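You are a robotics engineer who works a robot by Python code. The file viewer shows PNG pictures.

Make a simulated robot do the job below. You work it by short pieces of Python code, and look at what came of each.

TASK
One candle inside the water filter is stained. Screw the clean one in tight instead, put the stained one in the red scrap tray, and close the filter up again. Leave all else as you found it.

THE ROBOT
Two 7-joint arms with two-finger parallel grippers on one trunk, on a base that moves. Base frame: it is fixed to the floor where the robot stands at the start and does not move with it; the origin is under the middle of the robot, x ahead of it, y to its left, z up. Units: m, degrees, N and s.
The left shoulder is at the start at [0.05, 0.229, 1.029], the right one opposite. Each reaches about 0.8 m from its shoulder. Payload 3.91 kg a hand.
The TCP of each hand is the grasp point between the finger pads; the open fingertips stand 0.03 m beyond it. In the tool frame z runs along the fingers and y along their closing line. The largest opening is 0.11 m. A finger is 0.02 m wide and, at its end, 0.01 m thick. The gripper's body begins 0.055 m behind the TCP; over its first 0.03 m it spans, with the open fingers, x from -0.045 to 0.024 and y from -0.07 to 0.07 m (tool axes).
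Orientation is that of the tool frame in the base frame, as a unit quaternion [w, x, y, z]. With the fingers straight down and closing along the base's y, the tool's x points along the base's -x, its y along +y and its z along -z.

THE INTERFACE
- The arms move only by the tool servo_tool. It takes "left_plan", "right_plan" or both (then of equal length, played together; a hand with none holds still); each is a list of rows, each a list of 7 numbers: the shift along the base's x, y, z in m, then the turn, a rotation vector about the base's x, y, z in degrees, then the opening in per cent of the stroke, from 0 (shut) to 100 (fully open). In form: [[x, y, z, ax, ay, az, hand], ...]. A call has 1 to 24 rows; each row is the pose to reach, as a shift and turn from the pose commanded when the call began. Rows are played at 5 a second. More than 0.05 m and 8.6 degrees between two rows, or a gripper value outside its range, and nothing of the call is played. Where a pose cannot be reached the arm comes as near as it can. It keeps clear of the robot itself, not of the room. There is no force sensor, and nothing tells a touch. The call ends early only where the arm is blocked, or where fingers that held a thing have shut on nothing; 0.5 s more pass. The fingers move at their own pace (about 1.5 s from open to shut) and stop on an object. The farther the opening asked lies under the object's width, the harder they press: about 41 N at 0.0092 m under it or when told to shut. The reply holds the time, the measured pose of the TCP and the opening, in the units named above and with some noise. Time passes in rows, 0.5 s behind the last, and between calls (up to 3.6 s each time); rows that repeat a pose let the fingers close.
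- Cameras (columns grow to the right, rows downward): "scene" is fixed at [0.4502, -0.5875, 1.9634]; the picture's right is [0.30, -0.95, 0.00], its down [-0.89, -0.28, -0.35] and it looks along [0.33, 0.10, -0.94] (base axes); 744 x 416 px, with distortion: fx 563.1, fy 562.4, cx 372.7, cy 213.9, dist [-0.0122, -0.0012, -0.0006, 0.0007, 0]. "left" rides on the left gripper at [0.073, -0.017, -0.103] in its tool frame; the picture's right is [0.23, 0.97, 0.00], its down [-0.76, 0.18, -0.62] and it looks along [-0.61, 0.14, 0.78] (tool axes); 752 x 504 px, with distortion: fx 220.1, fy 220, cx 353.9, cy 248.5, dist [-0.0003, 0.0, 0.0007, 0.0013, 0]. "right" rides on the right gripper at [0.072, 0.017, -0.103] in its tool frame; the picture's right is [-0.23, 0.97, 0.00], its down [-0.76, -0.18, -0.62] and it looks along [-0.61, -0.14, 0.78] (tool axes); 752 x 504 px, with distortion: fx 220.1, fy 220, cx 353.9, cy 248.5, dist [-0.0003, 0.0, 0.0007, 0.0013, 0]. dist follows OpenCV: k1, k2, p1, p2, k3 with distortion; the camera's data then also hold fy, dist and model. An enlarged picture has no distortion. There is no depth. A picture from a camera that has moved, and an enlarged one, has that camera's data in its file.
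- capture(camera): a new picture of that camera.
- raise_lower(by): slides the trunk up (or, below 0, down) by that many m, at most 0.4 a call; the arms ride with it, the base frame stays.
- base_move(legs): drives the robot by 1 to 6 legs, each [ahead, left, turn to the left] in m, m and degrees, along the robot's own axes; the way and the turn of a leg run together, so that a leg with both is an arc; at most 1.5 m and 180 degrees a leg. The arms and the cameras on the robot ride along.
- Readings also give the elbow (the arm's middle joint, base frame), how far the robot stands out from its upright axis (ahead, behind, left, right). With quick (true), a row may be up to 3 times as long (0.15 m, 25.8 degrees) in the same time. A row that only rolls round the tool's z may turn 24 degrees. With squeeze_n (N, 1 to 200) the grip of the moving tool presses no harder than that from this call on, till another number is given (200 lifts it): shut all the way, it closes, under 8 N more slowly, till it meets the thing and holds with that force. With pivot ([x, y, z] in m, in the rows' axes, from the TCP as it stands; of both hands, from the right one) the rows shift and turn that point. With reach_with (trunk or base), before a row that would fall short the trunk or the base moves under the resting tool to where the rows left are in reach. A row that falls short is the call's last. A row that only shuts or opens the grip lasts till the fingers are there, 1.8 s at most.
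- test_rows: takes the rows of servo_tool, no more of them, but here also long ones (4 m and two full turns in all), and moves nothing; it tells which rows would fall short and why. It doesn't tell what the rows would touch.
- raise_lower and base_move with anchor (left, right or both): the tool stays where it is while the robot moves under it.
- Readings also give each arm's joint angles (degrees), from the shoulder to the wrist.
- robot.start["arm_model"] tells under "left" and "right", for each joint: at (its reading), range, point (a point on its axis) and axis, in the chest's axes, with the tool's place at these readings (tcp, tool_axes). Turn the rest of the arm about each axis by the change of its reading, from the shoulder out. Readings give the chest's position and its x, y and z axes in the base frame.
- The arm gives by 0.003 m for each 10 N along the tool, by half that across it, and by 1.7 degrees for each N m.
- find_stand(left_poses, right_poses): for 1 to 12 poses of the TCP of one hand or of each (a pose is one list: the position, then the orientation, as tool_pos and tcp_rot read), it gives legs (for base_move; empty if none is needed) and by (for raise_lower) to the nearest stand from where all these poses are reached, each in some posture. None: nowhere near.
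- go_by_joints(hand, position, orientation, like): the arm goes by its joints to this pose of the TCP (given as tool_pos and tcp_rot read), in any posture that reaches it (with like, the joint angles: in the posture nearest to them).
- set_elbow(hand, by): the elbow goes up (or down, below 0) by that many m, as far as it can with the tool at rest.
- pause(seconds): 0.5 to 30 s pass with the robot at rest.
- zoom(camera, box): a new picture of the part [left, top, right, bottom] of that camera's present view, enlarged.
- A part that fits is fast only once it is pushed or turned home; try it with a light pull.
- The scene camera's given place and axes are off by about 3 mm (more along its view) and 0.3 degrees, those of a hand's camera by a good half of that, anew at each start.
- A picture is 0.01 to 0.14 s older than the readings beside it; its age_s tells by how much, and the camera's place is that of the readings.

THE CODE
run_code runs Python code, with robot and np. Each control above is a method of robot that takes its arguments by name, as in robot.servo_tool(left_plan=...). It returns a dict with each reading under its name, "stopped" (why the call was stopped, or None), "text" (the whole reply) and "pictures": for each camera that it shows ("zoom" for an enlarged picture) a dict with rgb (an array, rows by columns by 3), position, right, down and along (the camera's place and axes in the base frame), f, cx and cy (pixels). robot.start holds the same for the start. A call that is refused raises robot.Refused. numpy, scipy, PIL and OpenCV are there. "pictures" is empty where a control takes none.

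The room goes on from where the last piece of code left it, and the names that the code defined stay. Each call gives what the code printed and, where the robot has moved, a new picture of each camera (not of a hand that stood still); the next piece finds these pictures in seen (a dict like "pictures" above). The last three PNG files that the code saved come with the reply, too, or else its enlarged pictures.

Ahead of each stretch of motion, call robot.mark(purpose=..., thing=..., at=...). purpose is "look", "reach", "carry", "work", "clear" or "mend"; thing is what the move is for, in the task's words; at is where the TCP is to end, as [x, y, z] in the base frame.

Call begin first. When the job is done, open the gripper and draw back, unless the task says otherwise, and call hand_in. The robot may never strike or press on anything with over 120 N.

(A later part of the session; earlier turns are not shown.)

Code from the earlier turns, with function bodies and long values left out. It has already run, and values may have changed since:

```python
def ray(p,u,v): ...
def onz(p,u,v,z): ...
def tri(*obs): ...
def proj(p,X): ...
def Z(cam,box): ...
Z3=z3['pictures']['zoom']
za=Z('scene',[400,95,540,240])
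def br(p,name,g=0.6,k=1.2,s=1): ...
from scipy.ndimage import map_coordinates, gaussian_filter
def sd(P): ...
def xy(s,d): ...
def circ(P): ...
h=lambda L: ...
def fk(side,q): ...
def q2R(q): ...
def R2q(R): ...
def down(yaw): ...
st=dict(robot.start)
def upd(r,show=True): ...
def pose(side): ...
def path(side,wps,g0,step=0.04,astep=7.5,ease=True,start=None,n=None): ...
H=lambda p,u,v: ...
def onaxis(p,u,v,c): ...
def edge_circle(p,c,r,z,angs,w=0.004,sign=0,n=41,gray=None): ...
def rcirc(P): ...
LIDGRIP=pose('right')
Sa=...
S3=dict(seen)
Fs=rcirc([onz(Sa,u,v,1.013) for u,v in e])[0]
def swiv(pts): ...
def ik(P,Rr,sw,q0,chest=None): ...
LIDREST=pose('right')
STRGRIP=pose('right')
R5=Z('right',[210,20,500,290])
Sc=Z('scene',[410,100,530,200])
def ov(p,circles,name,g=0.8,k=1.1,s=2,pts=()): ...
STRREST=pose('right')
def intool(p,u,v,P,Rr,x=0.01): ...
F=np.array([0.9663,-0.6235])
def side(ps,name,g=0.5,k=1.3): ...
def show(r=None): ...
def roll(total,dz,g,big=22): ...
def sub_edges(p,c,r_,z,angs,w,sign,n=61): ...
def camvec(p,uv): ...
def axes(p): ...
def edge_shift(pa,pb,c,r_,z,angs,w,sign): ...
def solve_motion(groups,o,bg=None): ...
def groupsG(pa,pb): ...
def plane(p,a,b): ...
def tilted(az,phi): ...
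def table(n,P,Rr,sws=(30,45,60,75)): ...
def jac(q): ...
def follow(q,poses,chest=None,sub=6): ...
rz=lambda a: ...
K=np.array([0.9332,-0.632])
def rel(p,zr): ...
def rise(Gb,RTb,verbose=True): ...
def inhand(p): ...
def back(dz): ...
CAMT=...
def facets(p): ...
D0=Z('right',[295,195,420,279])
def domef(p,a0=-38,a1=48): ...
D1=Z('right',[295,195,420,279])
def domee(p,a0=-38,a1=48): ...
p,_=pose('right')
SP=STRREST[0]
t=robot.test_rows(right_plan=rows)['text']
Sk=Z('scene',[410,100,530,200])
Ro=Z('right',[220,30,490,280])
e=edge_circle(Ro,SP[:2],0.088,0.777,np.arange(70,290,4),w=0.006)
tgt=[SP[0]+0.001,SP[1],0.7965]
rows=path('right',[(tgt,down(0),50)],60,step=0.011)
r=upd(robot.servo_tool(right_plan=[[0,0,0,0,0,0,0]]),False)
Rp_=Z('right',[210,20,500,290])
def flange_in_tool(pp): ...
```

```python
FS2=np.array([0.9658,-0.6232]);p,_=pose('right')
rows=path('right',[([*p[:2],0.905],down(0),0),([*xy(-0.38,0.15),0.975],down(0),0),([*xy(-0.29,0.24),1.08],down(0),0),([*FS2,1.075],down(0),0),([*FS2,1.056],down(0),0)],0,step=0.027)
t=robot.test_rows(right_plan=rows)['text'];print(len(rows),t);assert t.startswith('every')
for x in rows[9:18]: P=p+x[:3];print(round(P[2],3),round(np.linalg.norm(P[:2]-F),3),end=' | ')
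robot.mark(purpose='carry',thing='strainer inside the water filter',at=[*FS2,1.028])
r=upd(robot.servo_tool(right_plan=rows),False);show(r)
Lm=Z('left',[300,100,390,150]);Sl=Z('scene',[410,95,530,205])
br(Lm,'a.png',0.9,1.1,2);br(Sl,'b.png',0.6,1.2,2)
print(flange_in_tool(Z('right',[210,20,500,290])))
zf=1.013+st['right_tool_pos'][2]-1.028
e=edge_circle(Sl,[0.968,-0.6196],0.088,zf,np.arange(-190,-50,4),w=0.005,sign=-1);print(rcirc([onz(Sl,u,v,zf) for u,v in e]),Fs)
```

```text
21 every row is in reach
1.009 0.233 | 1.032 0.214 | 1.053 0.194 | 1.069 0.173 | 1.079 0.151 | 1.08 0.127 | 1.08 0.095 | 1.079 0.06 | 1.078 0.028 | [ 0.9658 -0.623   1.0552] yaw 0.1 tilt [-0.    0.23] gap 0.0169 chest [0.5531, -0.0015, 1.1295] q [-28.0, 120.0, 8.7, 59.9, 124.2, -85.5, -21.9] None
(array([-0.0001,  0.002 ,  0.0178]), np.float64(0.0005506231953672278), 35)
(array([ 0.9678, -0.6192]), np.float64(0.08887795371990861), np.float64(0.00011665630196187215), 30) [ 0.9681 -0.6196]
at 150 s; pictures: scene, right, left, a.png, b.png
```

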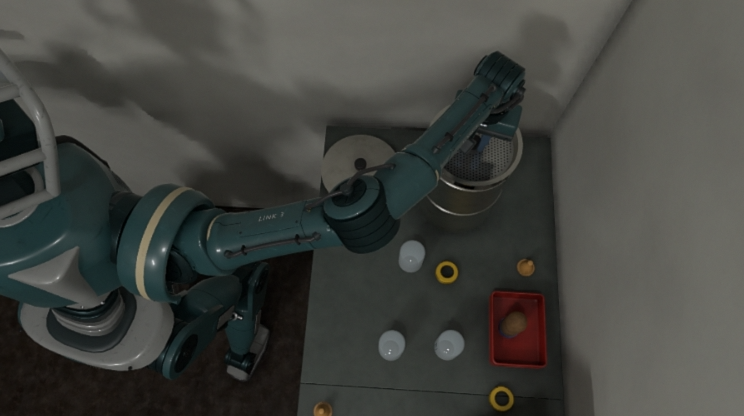

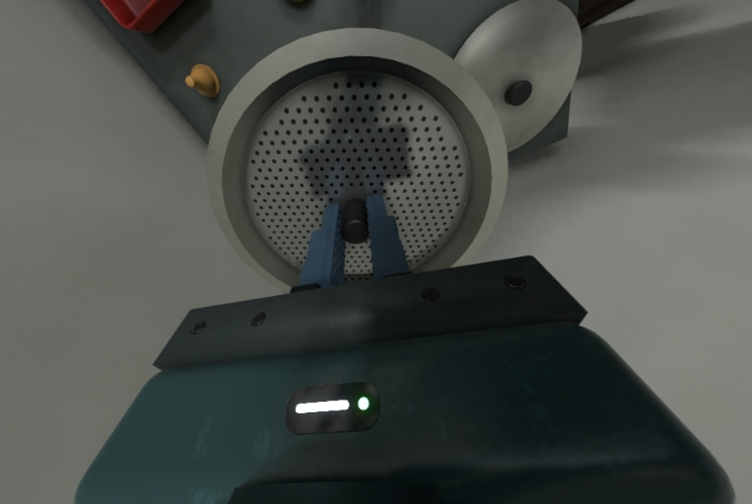

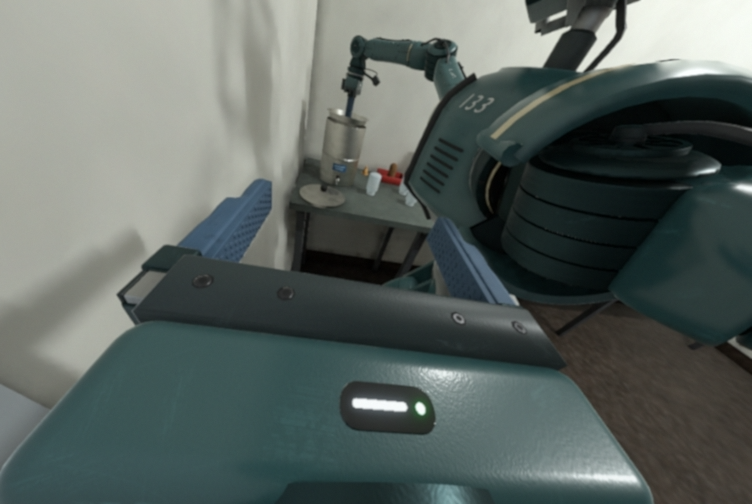

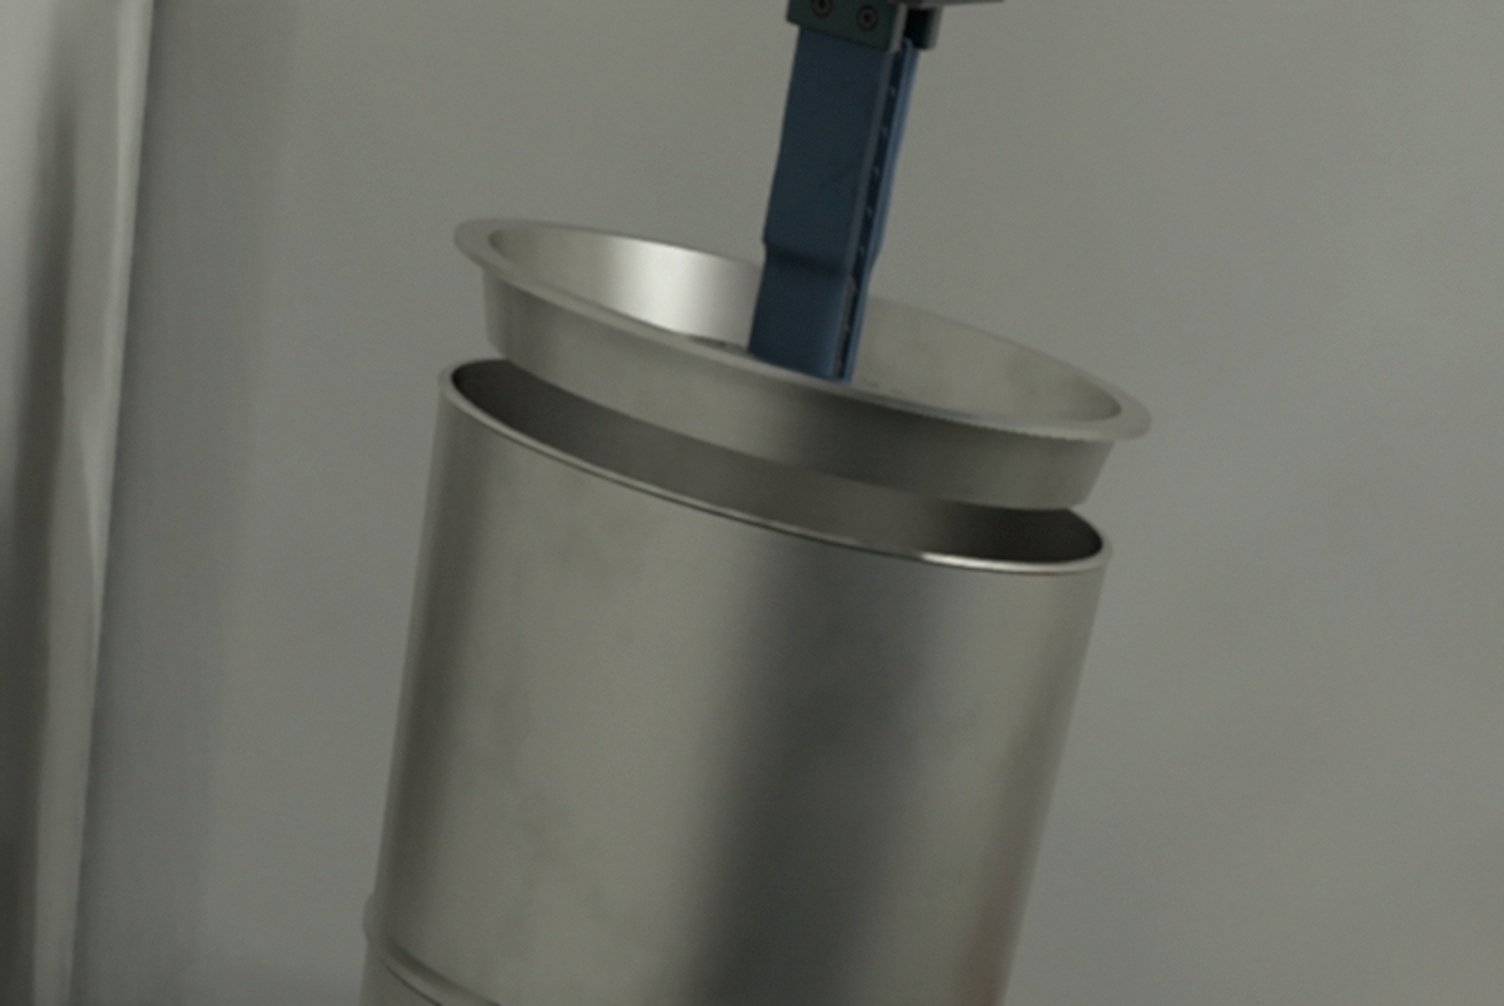

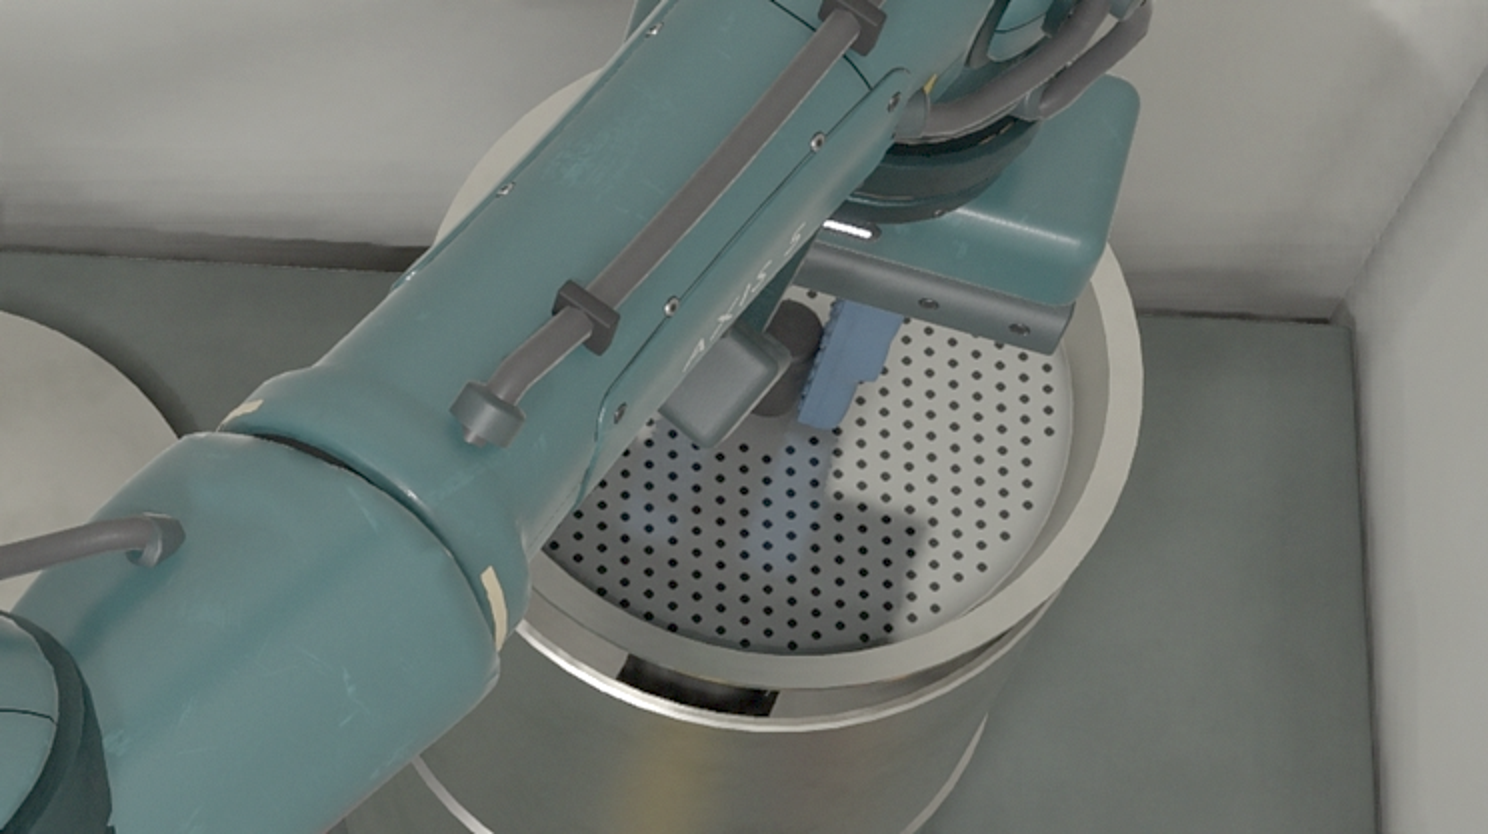

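```python
r=upd(robot.servo_tool(right_plan=[[0,0,z,0,0,0,0] for z in (-0.008,-0.017,-0.024,-0.028)]),False);show(r)
assert abs(st['right_tool_pos'][2]-1.028)<0.003
r=upd(robot.servo_tool(right_plan=[[0,0,0,0,0,0,45]]),False);show(r)
p,_=pose('right');LP=LIDREST[0]
wps=[([*p[:2],1.075],down(0),50),([0.964,-0.51,1.08],down(0),55),([0.963,-0.425,1.02],down(0),60),([*LP[:2],0.93],down(0),60),([*LP[:2],0.865],down(0),60)]
print(robot.test_rows(right_plan=path('right',wps+[([*LP[:2],0.815],down(0),60)],45,step=0.03))['text'])
rows=path('right',wps,45,step=0.028)
t=robot.test_rows(right_plan=rows)['text'];print(len(rows),t);assert t.startswith('every')
robot.mark(purpose='reach',thing='water filter lid',at=[float(LP[0]),float(LP[1]),0.82])
r=upd(robot.servo_tool(right_plan=rows),False);show(r)
Sm=Z('scene',[410,95,530,205]);side([Sa,Sm],'a.png',0.6,1.2)
Rq_=Z('right',[220,20,500,280])
e=edge_circle(Rq_,LP[:2],0.0912,0.771,np.arange(70,290,4),w=0.006,sign=-1);print(rcirc([onz(Rq_,u,v,0.771) for u,v in e]),LP)
print(robot.test_rows(right_plan=[[0,0,-0.025,0,0,0,60],[0,0,-0.047,0,0,0,60]])['text'])
```

```text
[ 0.9657 -0.6237  1.0277] yaw 0.1 tilt [-0.    0.23] gap 0.0169 chest [0.553, -0.0013, 1.1295] q [-29.4, 118.3, 8.5, 62.2, 123.1, -82.1, -20.8] None
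[ 0.9657 -0.6237  1.0277] yaw 0.1 tilt [-0.    0.23] gap 0.0496 chest [0.553, -0.0014, 1.1295] q [-29.4, 118.3, 8.4, 62.3, 123.1, -82.1, -20.8] None
every row is in reach
17 every row is in reach
[ 0.9618 -0.3979  0.8644] yaw 0.1 tilt [-0.23 -0.  ] gap 0.0659 chest [0.553, -0.0013, 1.1293] q [-44.2, 127.8, 9.9, 104.6, 112.4, -47.3, 24.1] None
(array([ 0.963 , -0.3979]), np.float64(0.09129318682968017), np.float64(7.161052280904496e-05), 44) [ 0.9619 -0.3986  0.8209]
every row is in reach
at 155 s; pictures: scene, right, a.png
```

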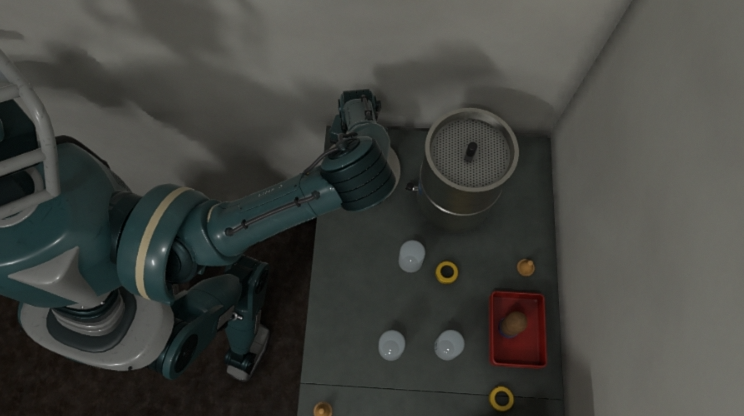

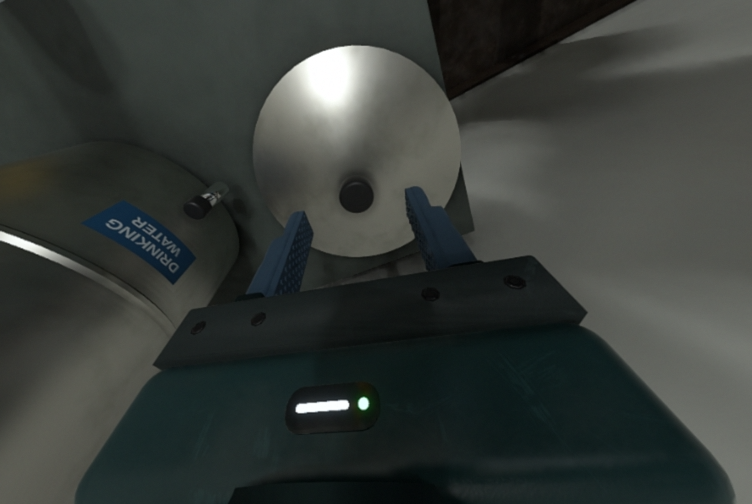

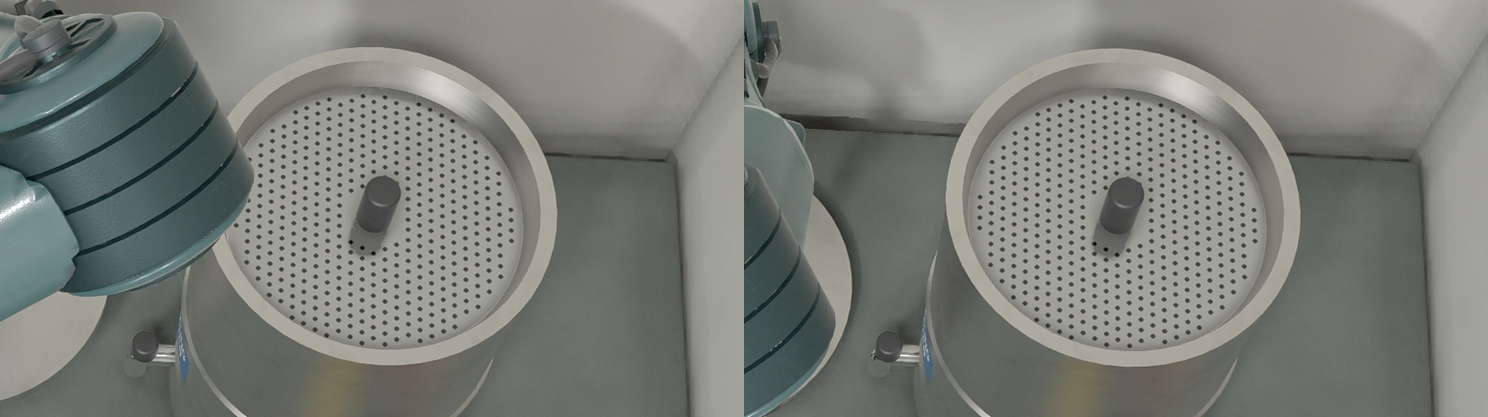

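```python
tgt=[0.9622,-0.3988,0.8203]
r=upd(robot.servo_tool(right_plan=path('right',[(tgt,down(0),52)],60,step=0.012)),False);show(r)
assert r['stopped'] is None and np.linalg.norm(pose('right')[0]-tgt)<0.004
r=upd(robot.servo_tool(right_plan=[[0,0,0,0,0,0,0]]),False);show(r)
assert 0.023<st['right_finger_gap']<0.029
def lid_in_tool(pp):
    q=dict(pp);q.update(CAMT)
    e=edge_circle(q,[0,0],0.0912,0.049,np.arange(-110,111,4),w=0.007,n=81,sign=-1);o=[]
    for z in (0.046,0.052): c,r_,s,n=rcirc([onz(q,u,v,z) for u,v in e]);o.append((c,r_))
    f=(0.0912-o[0][1])/(o[1][1]-o[0][1]);return np.r_[o[0][0]+f*(o[1][0]-o[0][0]),0.046+f*0.006],s,n
l0=lid_in_tool(S3['right']);l1=lid_in_tool(robot.capture(camera='right')['pictures']['right']);print(l0,l1,LIDGRIP[0])
FL=np.array([0.9654,-0.6232])+np.array([1,-1])*(l1[0]-l0[0])[:2];print(FL)
p,_=pose('right')
rows=path('right',[([*p[:2],1.05],down(0),0),([p[0],p[1]-0.03,1.105],down(0),0),([FL[0],FL[1]+0.04,1.112],down(0),0),([*FL,1.10],down(0),0),([*FL,1.082],down(0),0)],0,step=0.028)
t=robot.test_rows(right_plan=rows)['text'];print(len(rows),t);assert t.startswith('every') and np.linalg.norm(FL-F)<0.005
robot.mark(purpose='carry',thing='water filter lid',at=[*FL,1.064])
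r=upd(robot.servo_tool(right_plan=rows),False);show(r)
Ln=Z('left',[300,100,390,150]);Sn=Z('scene',[400,95,540,240])
br(Ln,'a.png',0.9,1.1,2);br(Sn,'b.png',0.6,1.2,1)
dz=st['right_tool_pos'][2]-1.0642-(l1[0]-l0[0])[2]
for pp,zf in ((za,1.015),(Sn,1.015+dz)):
    e=edge_circle(pp,[0.968,-0.6196],0.092,zf,np.arange(-110,-45,3),w=0.005,sign=-1);P=np.array([onz(pp,u,v,zf) for u,v in e]);print(rcirc(P),P[:,1].min())
```

```text
[ 0.9608 -0.3991  0.8206] yaw 0.1 tilt [0.11 0.  ] gap 0.058 chest [0.553, -0.0015, 1.1299] q [-52.8, 129.4, 10.8, 102.2, 110.7, -40.3, 25.2] None
[ 0.962  -0.3996  0.8222] yaw 0.1 tilt [0.23 0.  ] gap 0.0262 chest [0.553, -0.0013, 1.1299] q [-52.7, 129.4, 10.8, 102.2, 110.7, -40.3, 25.2] None
(array([-0.0016,  0.0011,  0.0482]), np.float64(5.269297611264893e-05), 40) (array([-0.0017,  0.0011,  0.05  ]), np.float64(6.390503390476686e-05), 44) [ 0.9649 -0.6232  1.0642]
[ 0.9653 -0.6232]
19 every row is in reach
[ 0.9651 -0.6221  1.081 ] yaw -0.1 tilt [-0.11  0.11] gap 0.0262 chest [0.5525, -0.0016, 1.1312] q [-27.2, 121.1, 10.5, 58.0, 123.6, -89.0, -21.9] None
(array([ 0.9681, -0.6196]), np.float64(0.09200038617131052), np.float64(1.1786595720954022e-07), 19) -0.7116283024613141
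(array([ 0.9699, -0.62  ]), np.float64(0.09139608385609552), np.float64(7.713826894125381e-05), 18) -0.7113783835076425
at 162 s; pictures: scene, right, left, a.png, b.png
```

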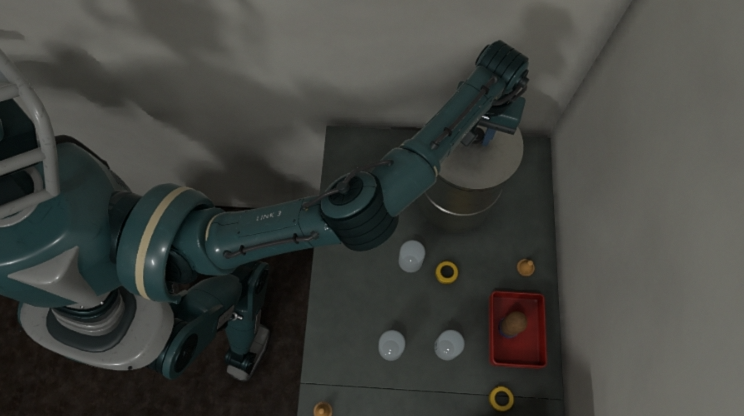

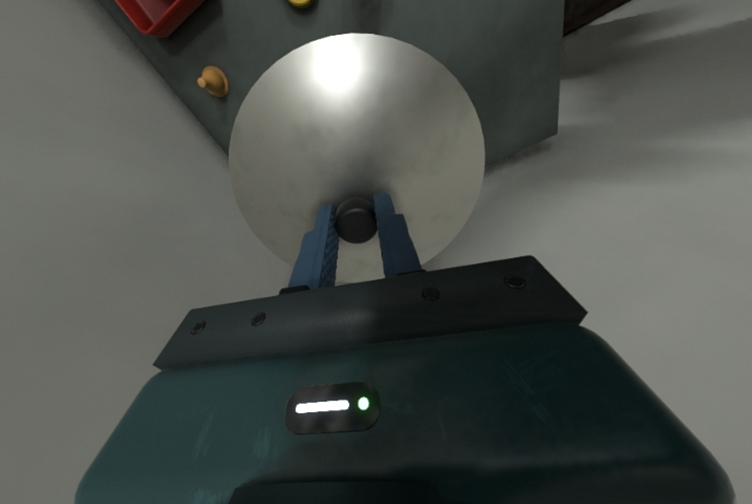

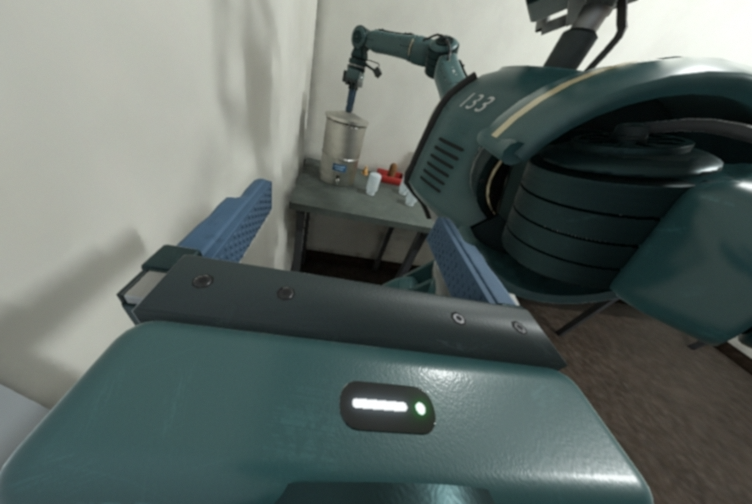

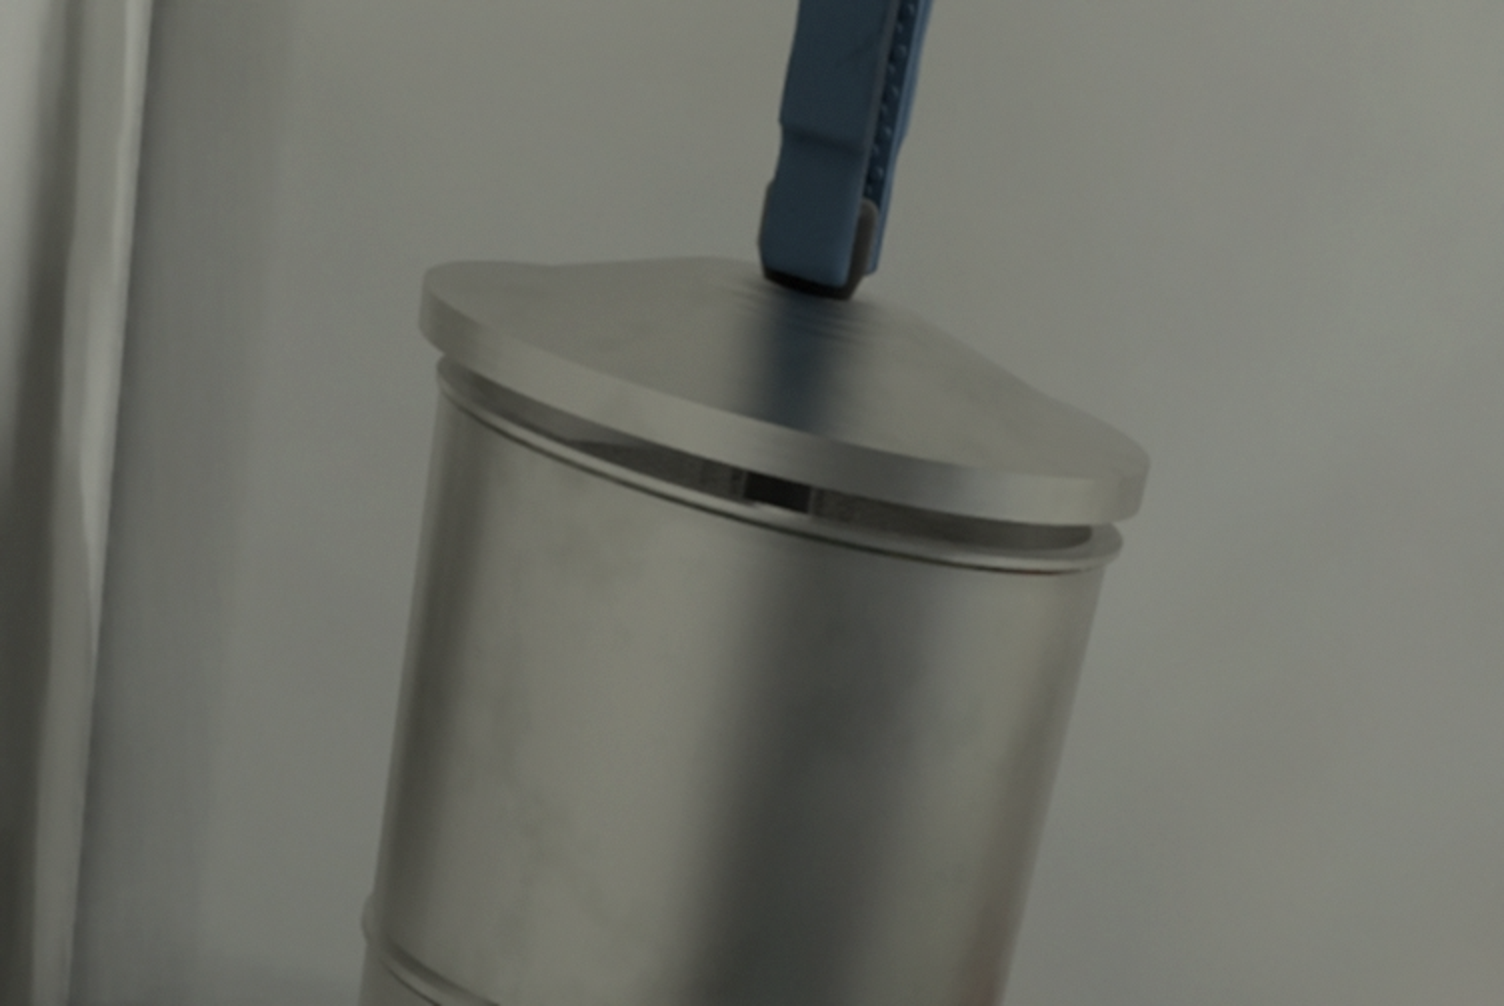

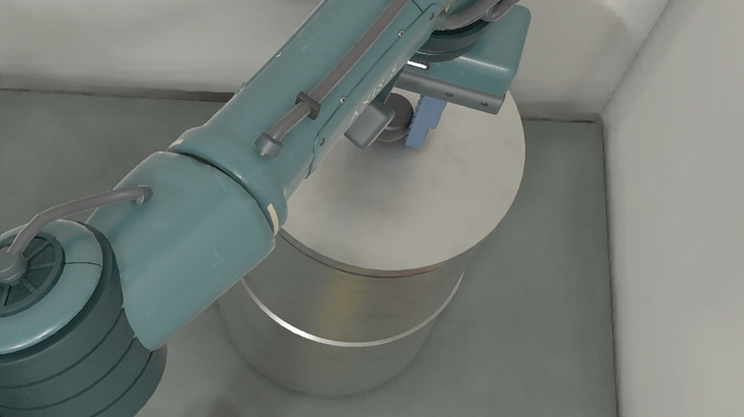

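```python
r=upd(robot.servo_tool(right_plan=[[-0.0018,-0.0004,z,0,0,0,0] for z in (-0.003,-0.008,-0.013,-0.0175)]),False);show(r)
Lo=Z('left',[300,100,390,150]);br(Lo,'a.png',0.9,1.1,2)
So=Z('scene',[400,95,540,240]);side([za,So],'b.png',0.6,1.2)
for pp in (za,So):
    e=edge_circle(pp,[0.968,-0.6196],0.0917,1.015,np.arange(-200,-45,3),w=0.004,sign=-1,n=81);P=np.array([onz(pp,u,v,1.015) for u,v in e]);print(rcirc(P))
print(lid_in_tool(robot.capture(camera='right')['pictures']['right']))
```

```text
[ 0.9646 -0.6234  1.0653] yaw -0.2 tilt [0.   0.11] gap 0.0262 chest [0.5522, -0.0014, 1.1312] q [-27.2, 119.6, 10.1, 59.9, 122.6, -87.1, -21.1] None
(array([ 0.9682, -0.6196]), np.float64(0.09204635774519686), np.float64(5.293387486284259e-05), 44)
(array([ 0.9677, -0.6196]), np.float64(0.09193211474118465), np.float64(4.7281157353067876e-05), 42)
(array([-0.0019,  0.0013,  0.05  ]), np.float64(7.491167568653419e-05), 41)
at 163 s; pictures: scene, right, a.png, b.png
```

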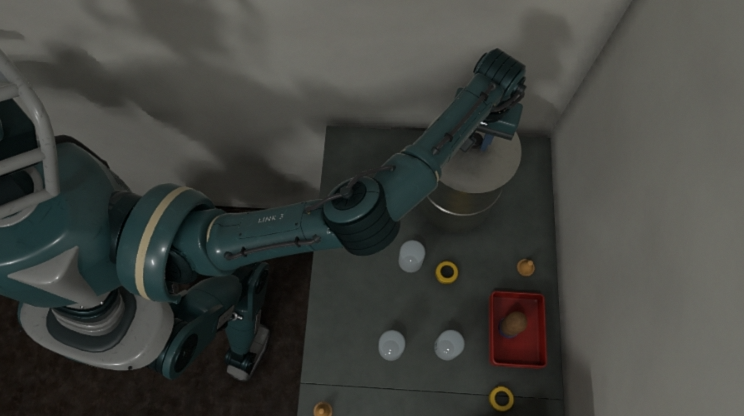

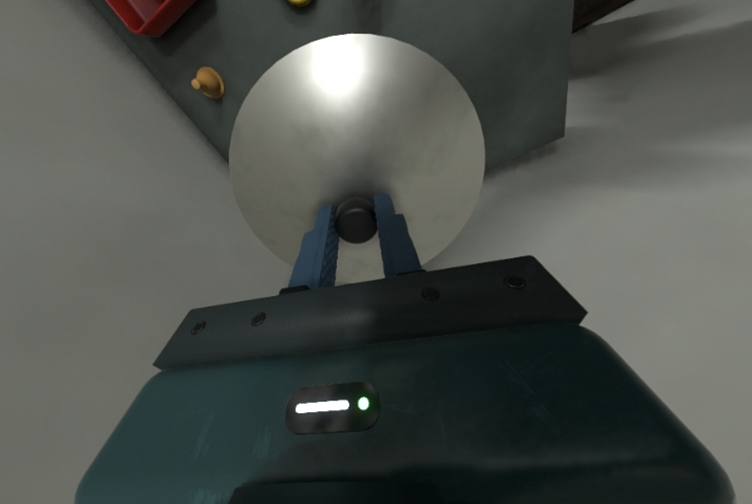

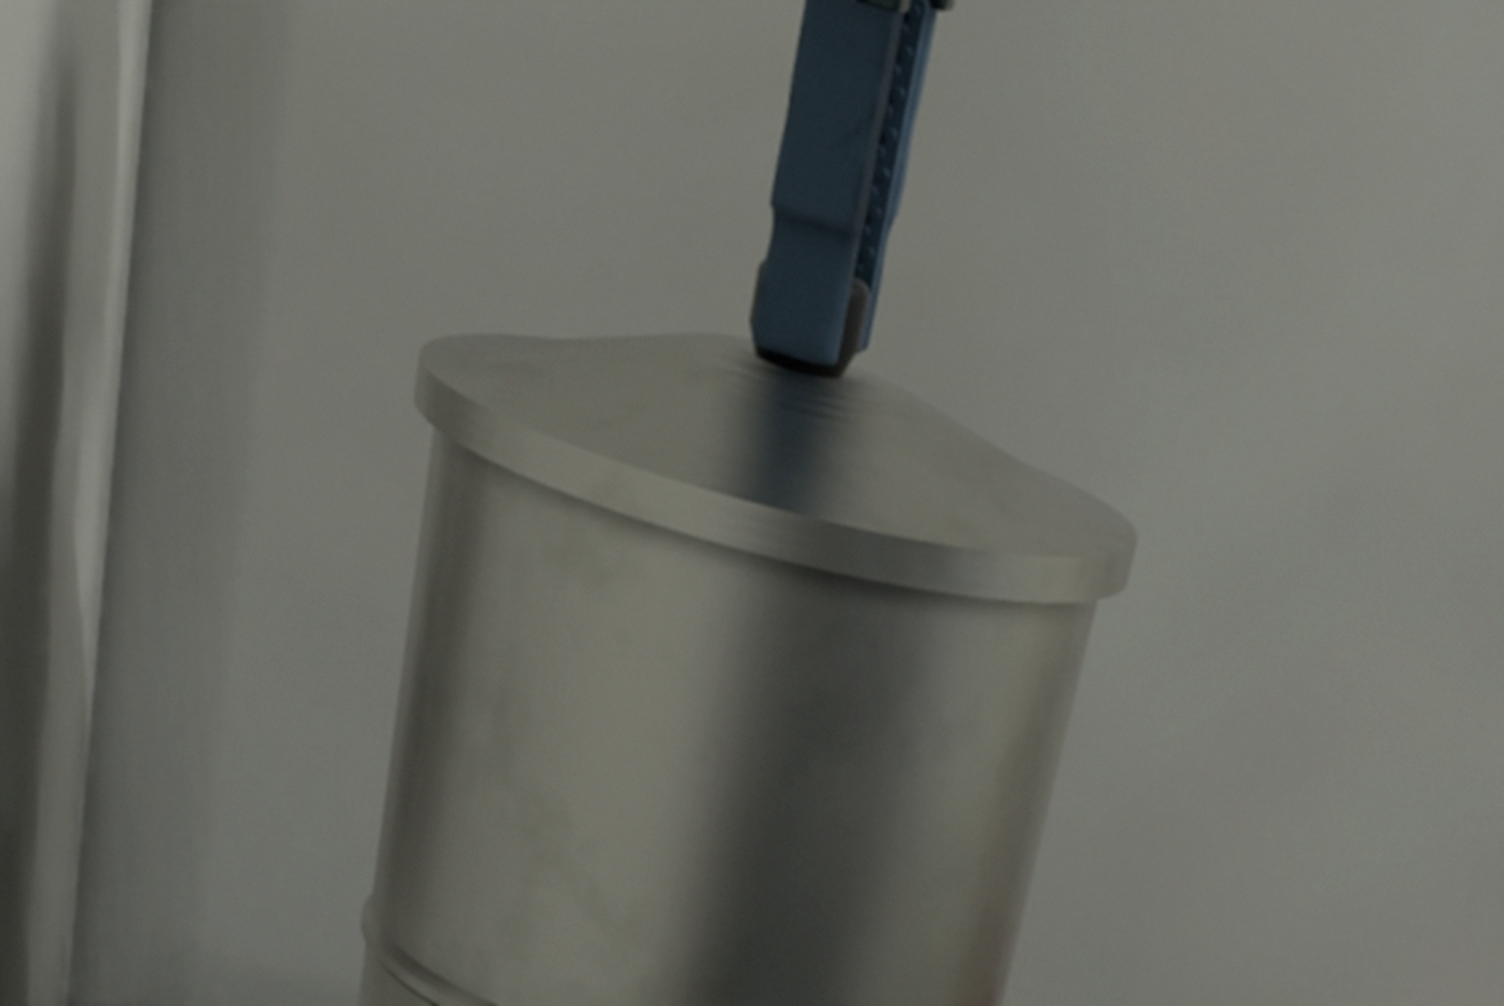

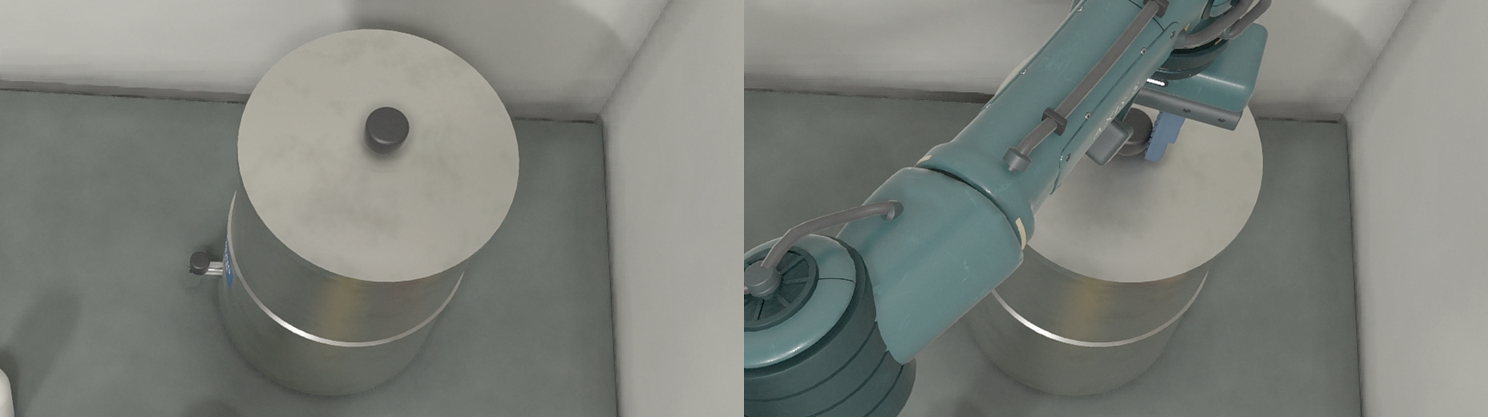

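```python
tgt=[0.87,-0.38,1.11]
robot.mark(purpose='clear',thing='water filter lid',at=tgt)
p,_=pose('right')
rows=[[0,0,0,0,0,0,50]]+path('right',[([*p[:2],1.105],down(0),60),([p[0]-0.02,p[1]+0.05,1.122],down(0),75),(tgt,down(0),100)],50,step=0.03)
t=robot.test_rows(right_plan=rows)['text'];print(len(rows),t);assert t.startswith('every')
r=upd(robot.servo_tool(right_plan=rows),False);show(r)
Sp=Z('scene',[400,95,540,240]);side([za,Sp],'a.png',0.6,1.2)
Sq=Z('scene',[280,110,620,416]);side([Z3,Sq],'b.png',0.7,1.2)
Lp=Z('left',[295,100,425,215]);br(Lp,'c.png',0.9,1.1,1.5)
```

```text
13 every row is in reach
[ 0.8698 -0.3792  1.1089] yaw 0.1 tilt [ 0.11 -0.11] gap 0.108 chest [0.5517, -0.0008, 1.1291] q [10.5, 126.0, 1.5, 117.7, 127.3, -85.1, 23.0] None
at 167 s; pictures: scene, right, a.png, b.png, c.png
```

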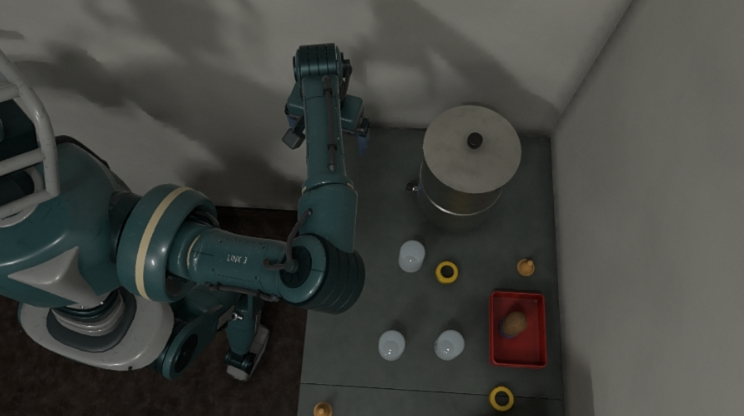

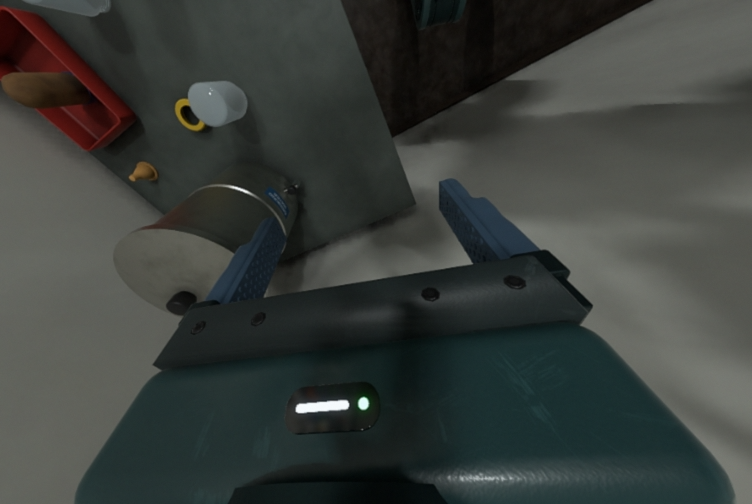

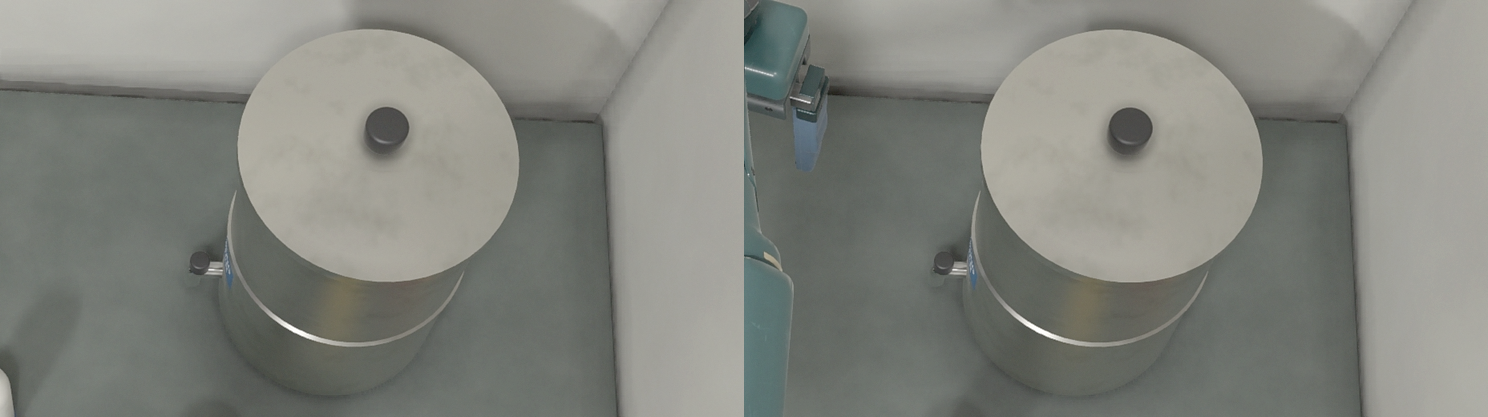

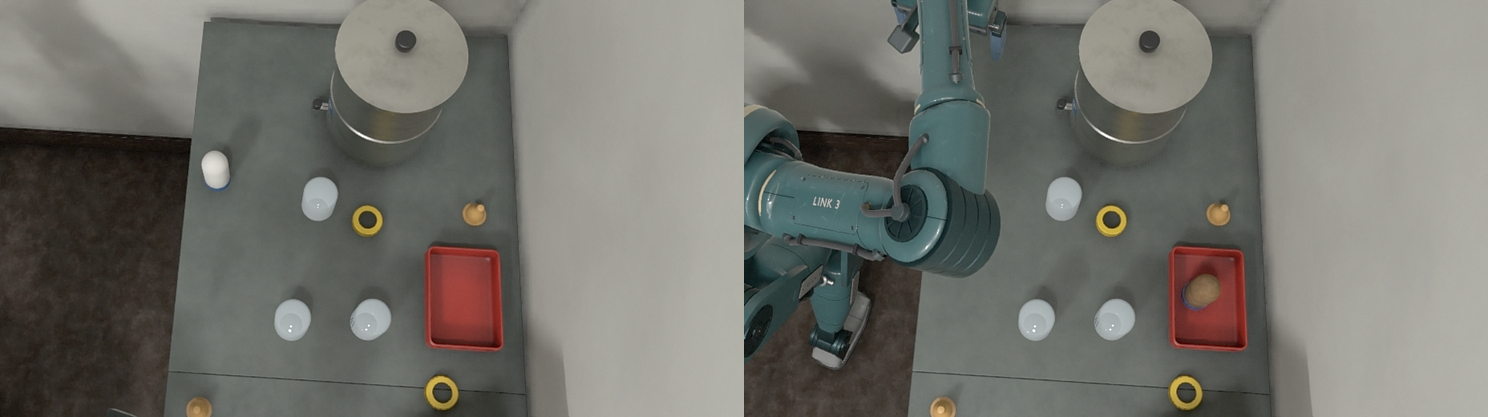

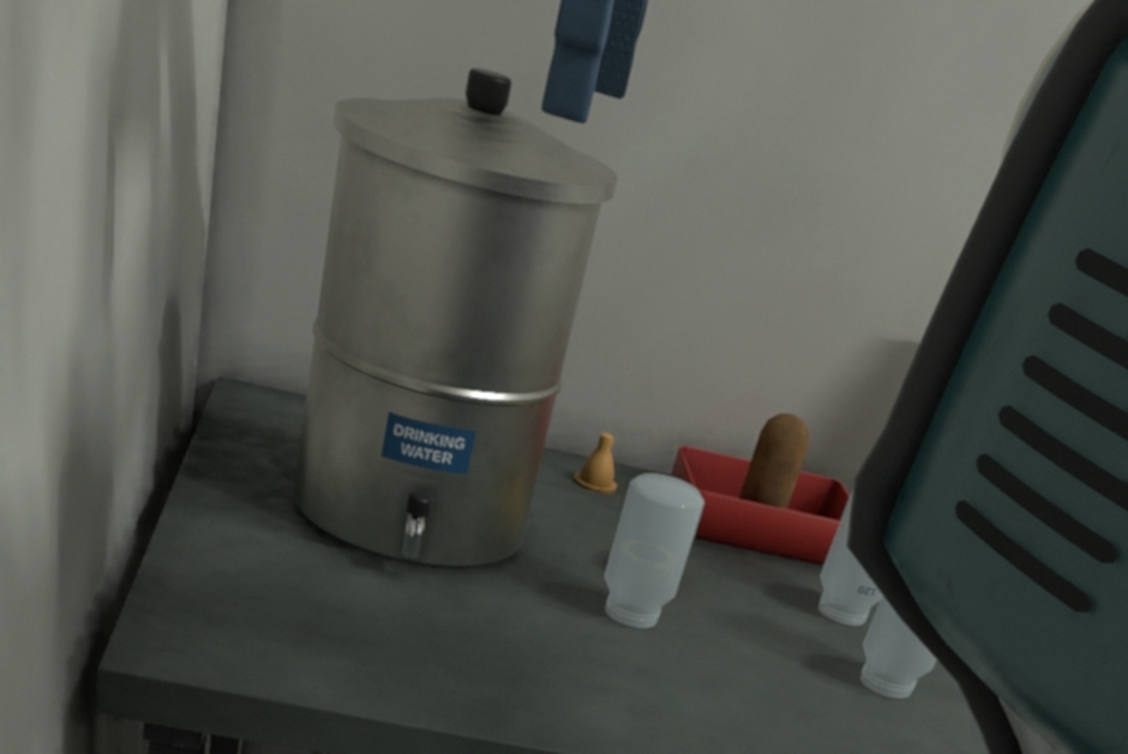

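Request:
hand_in()

```text
Handed in.
```

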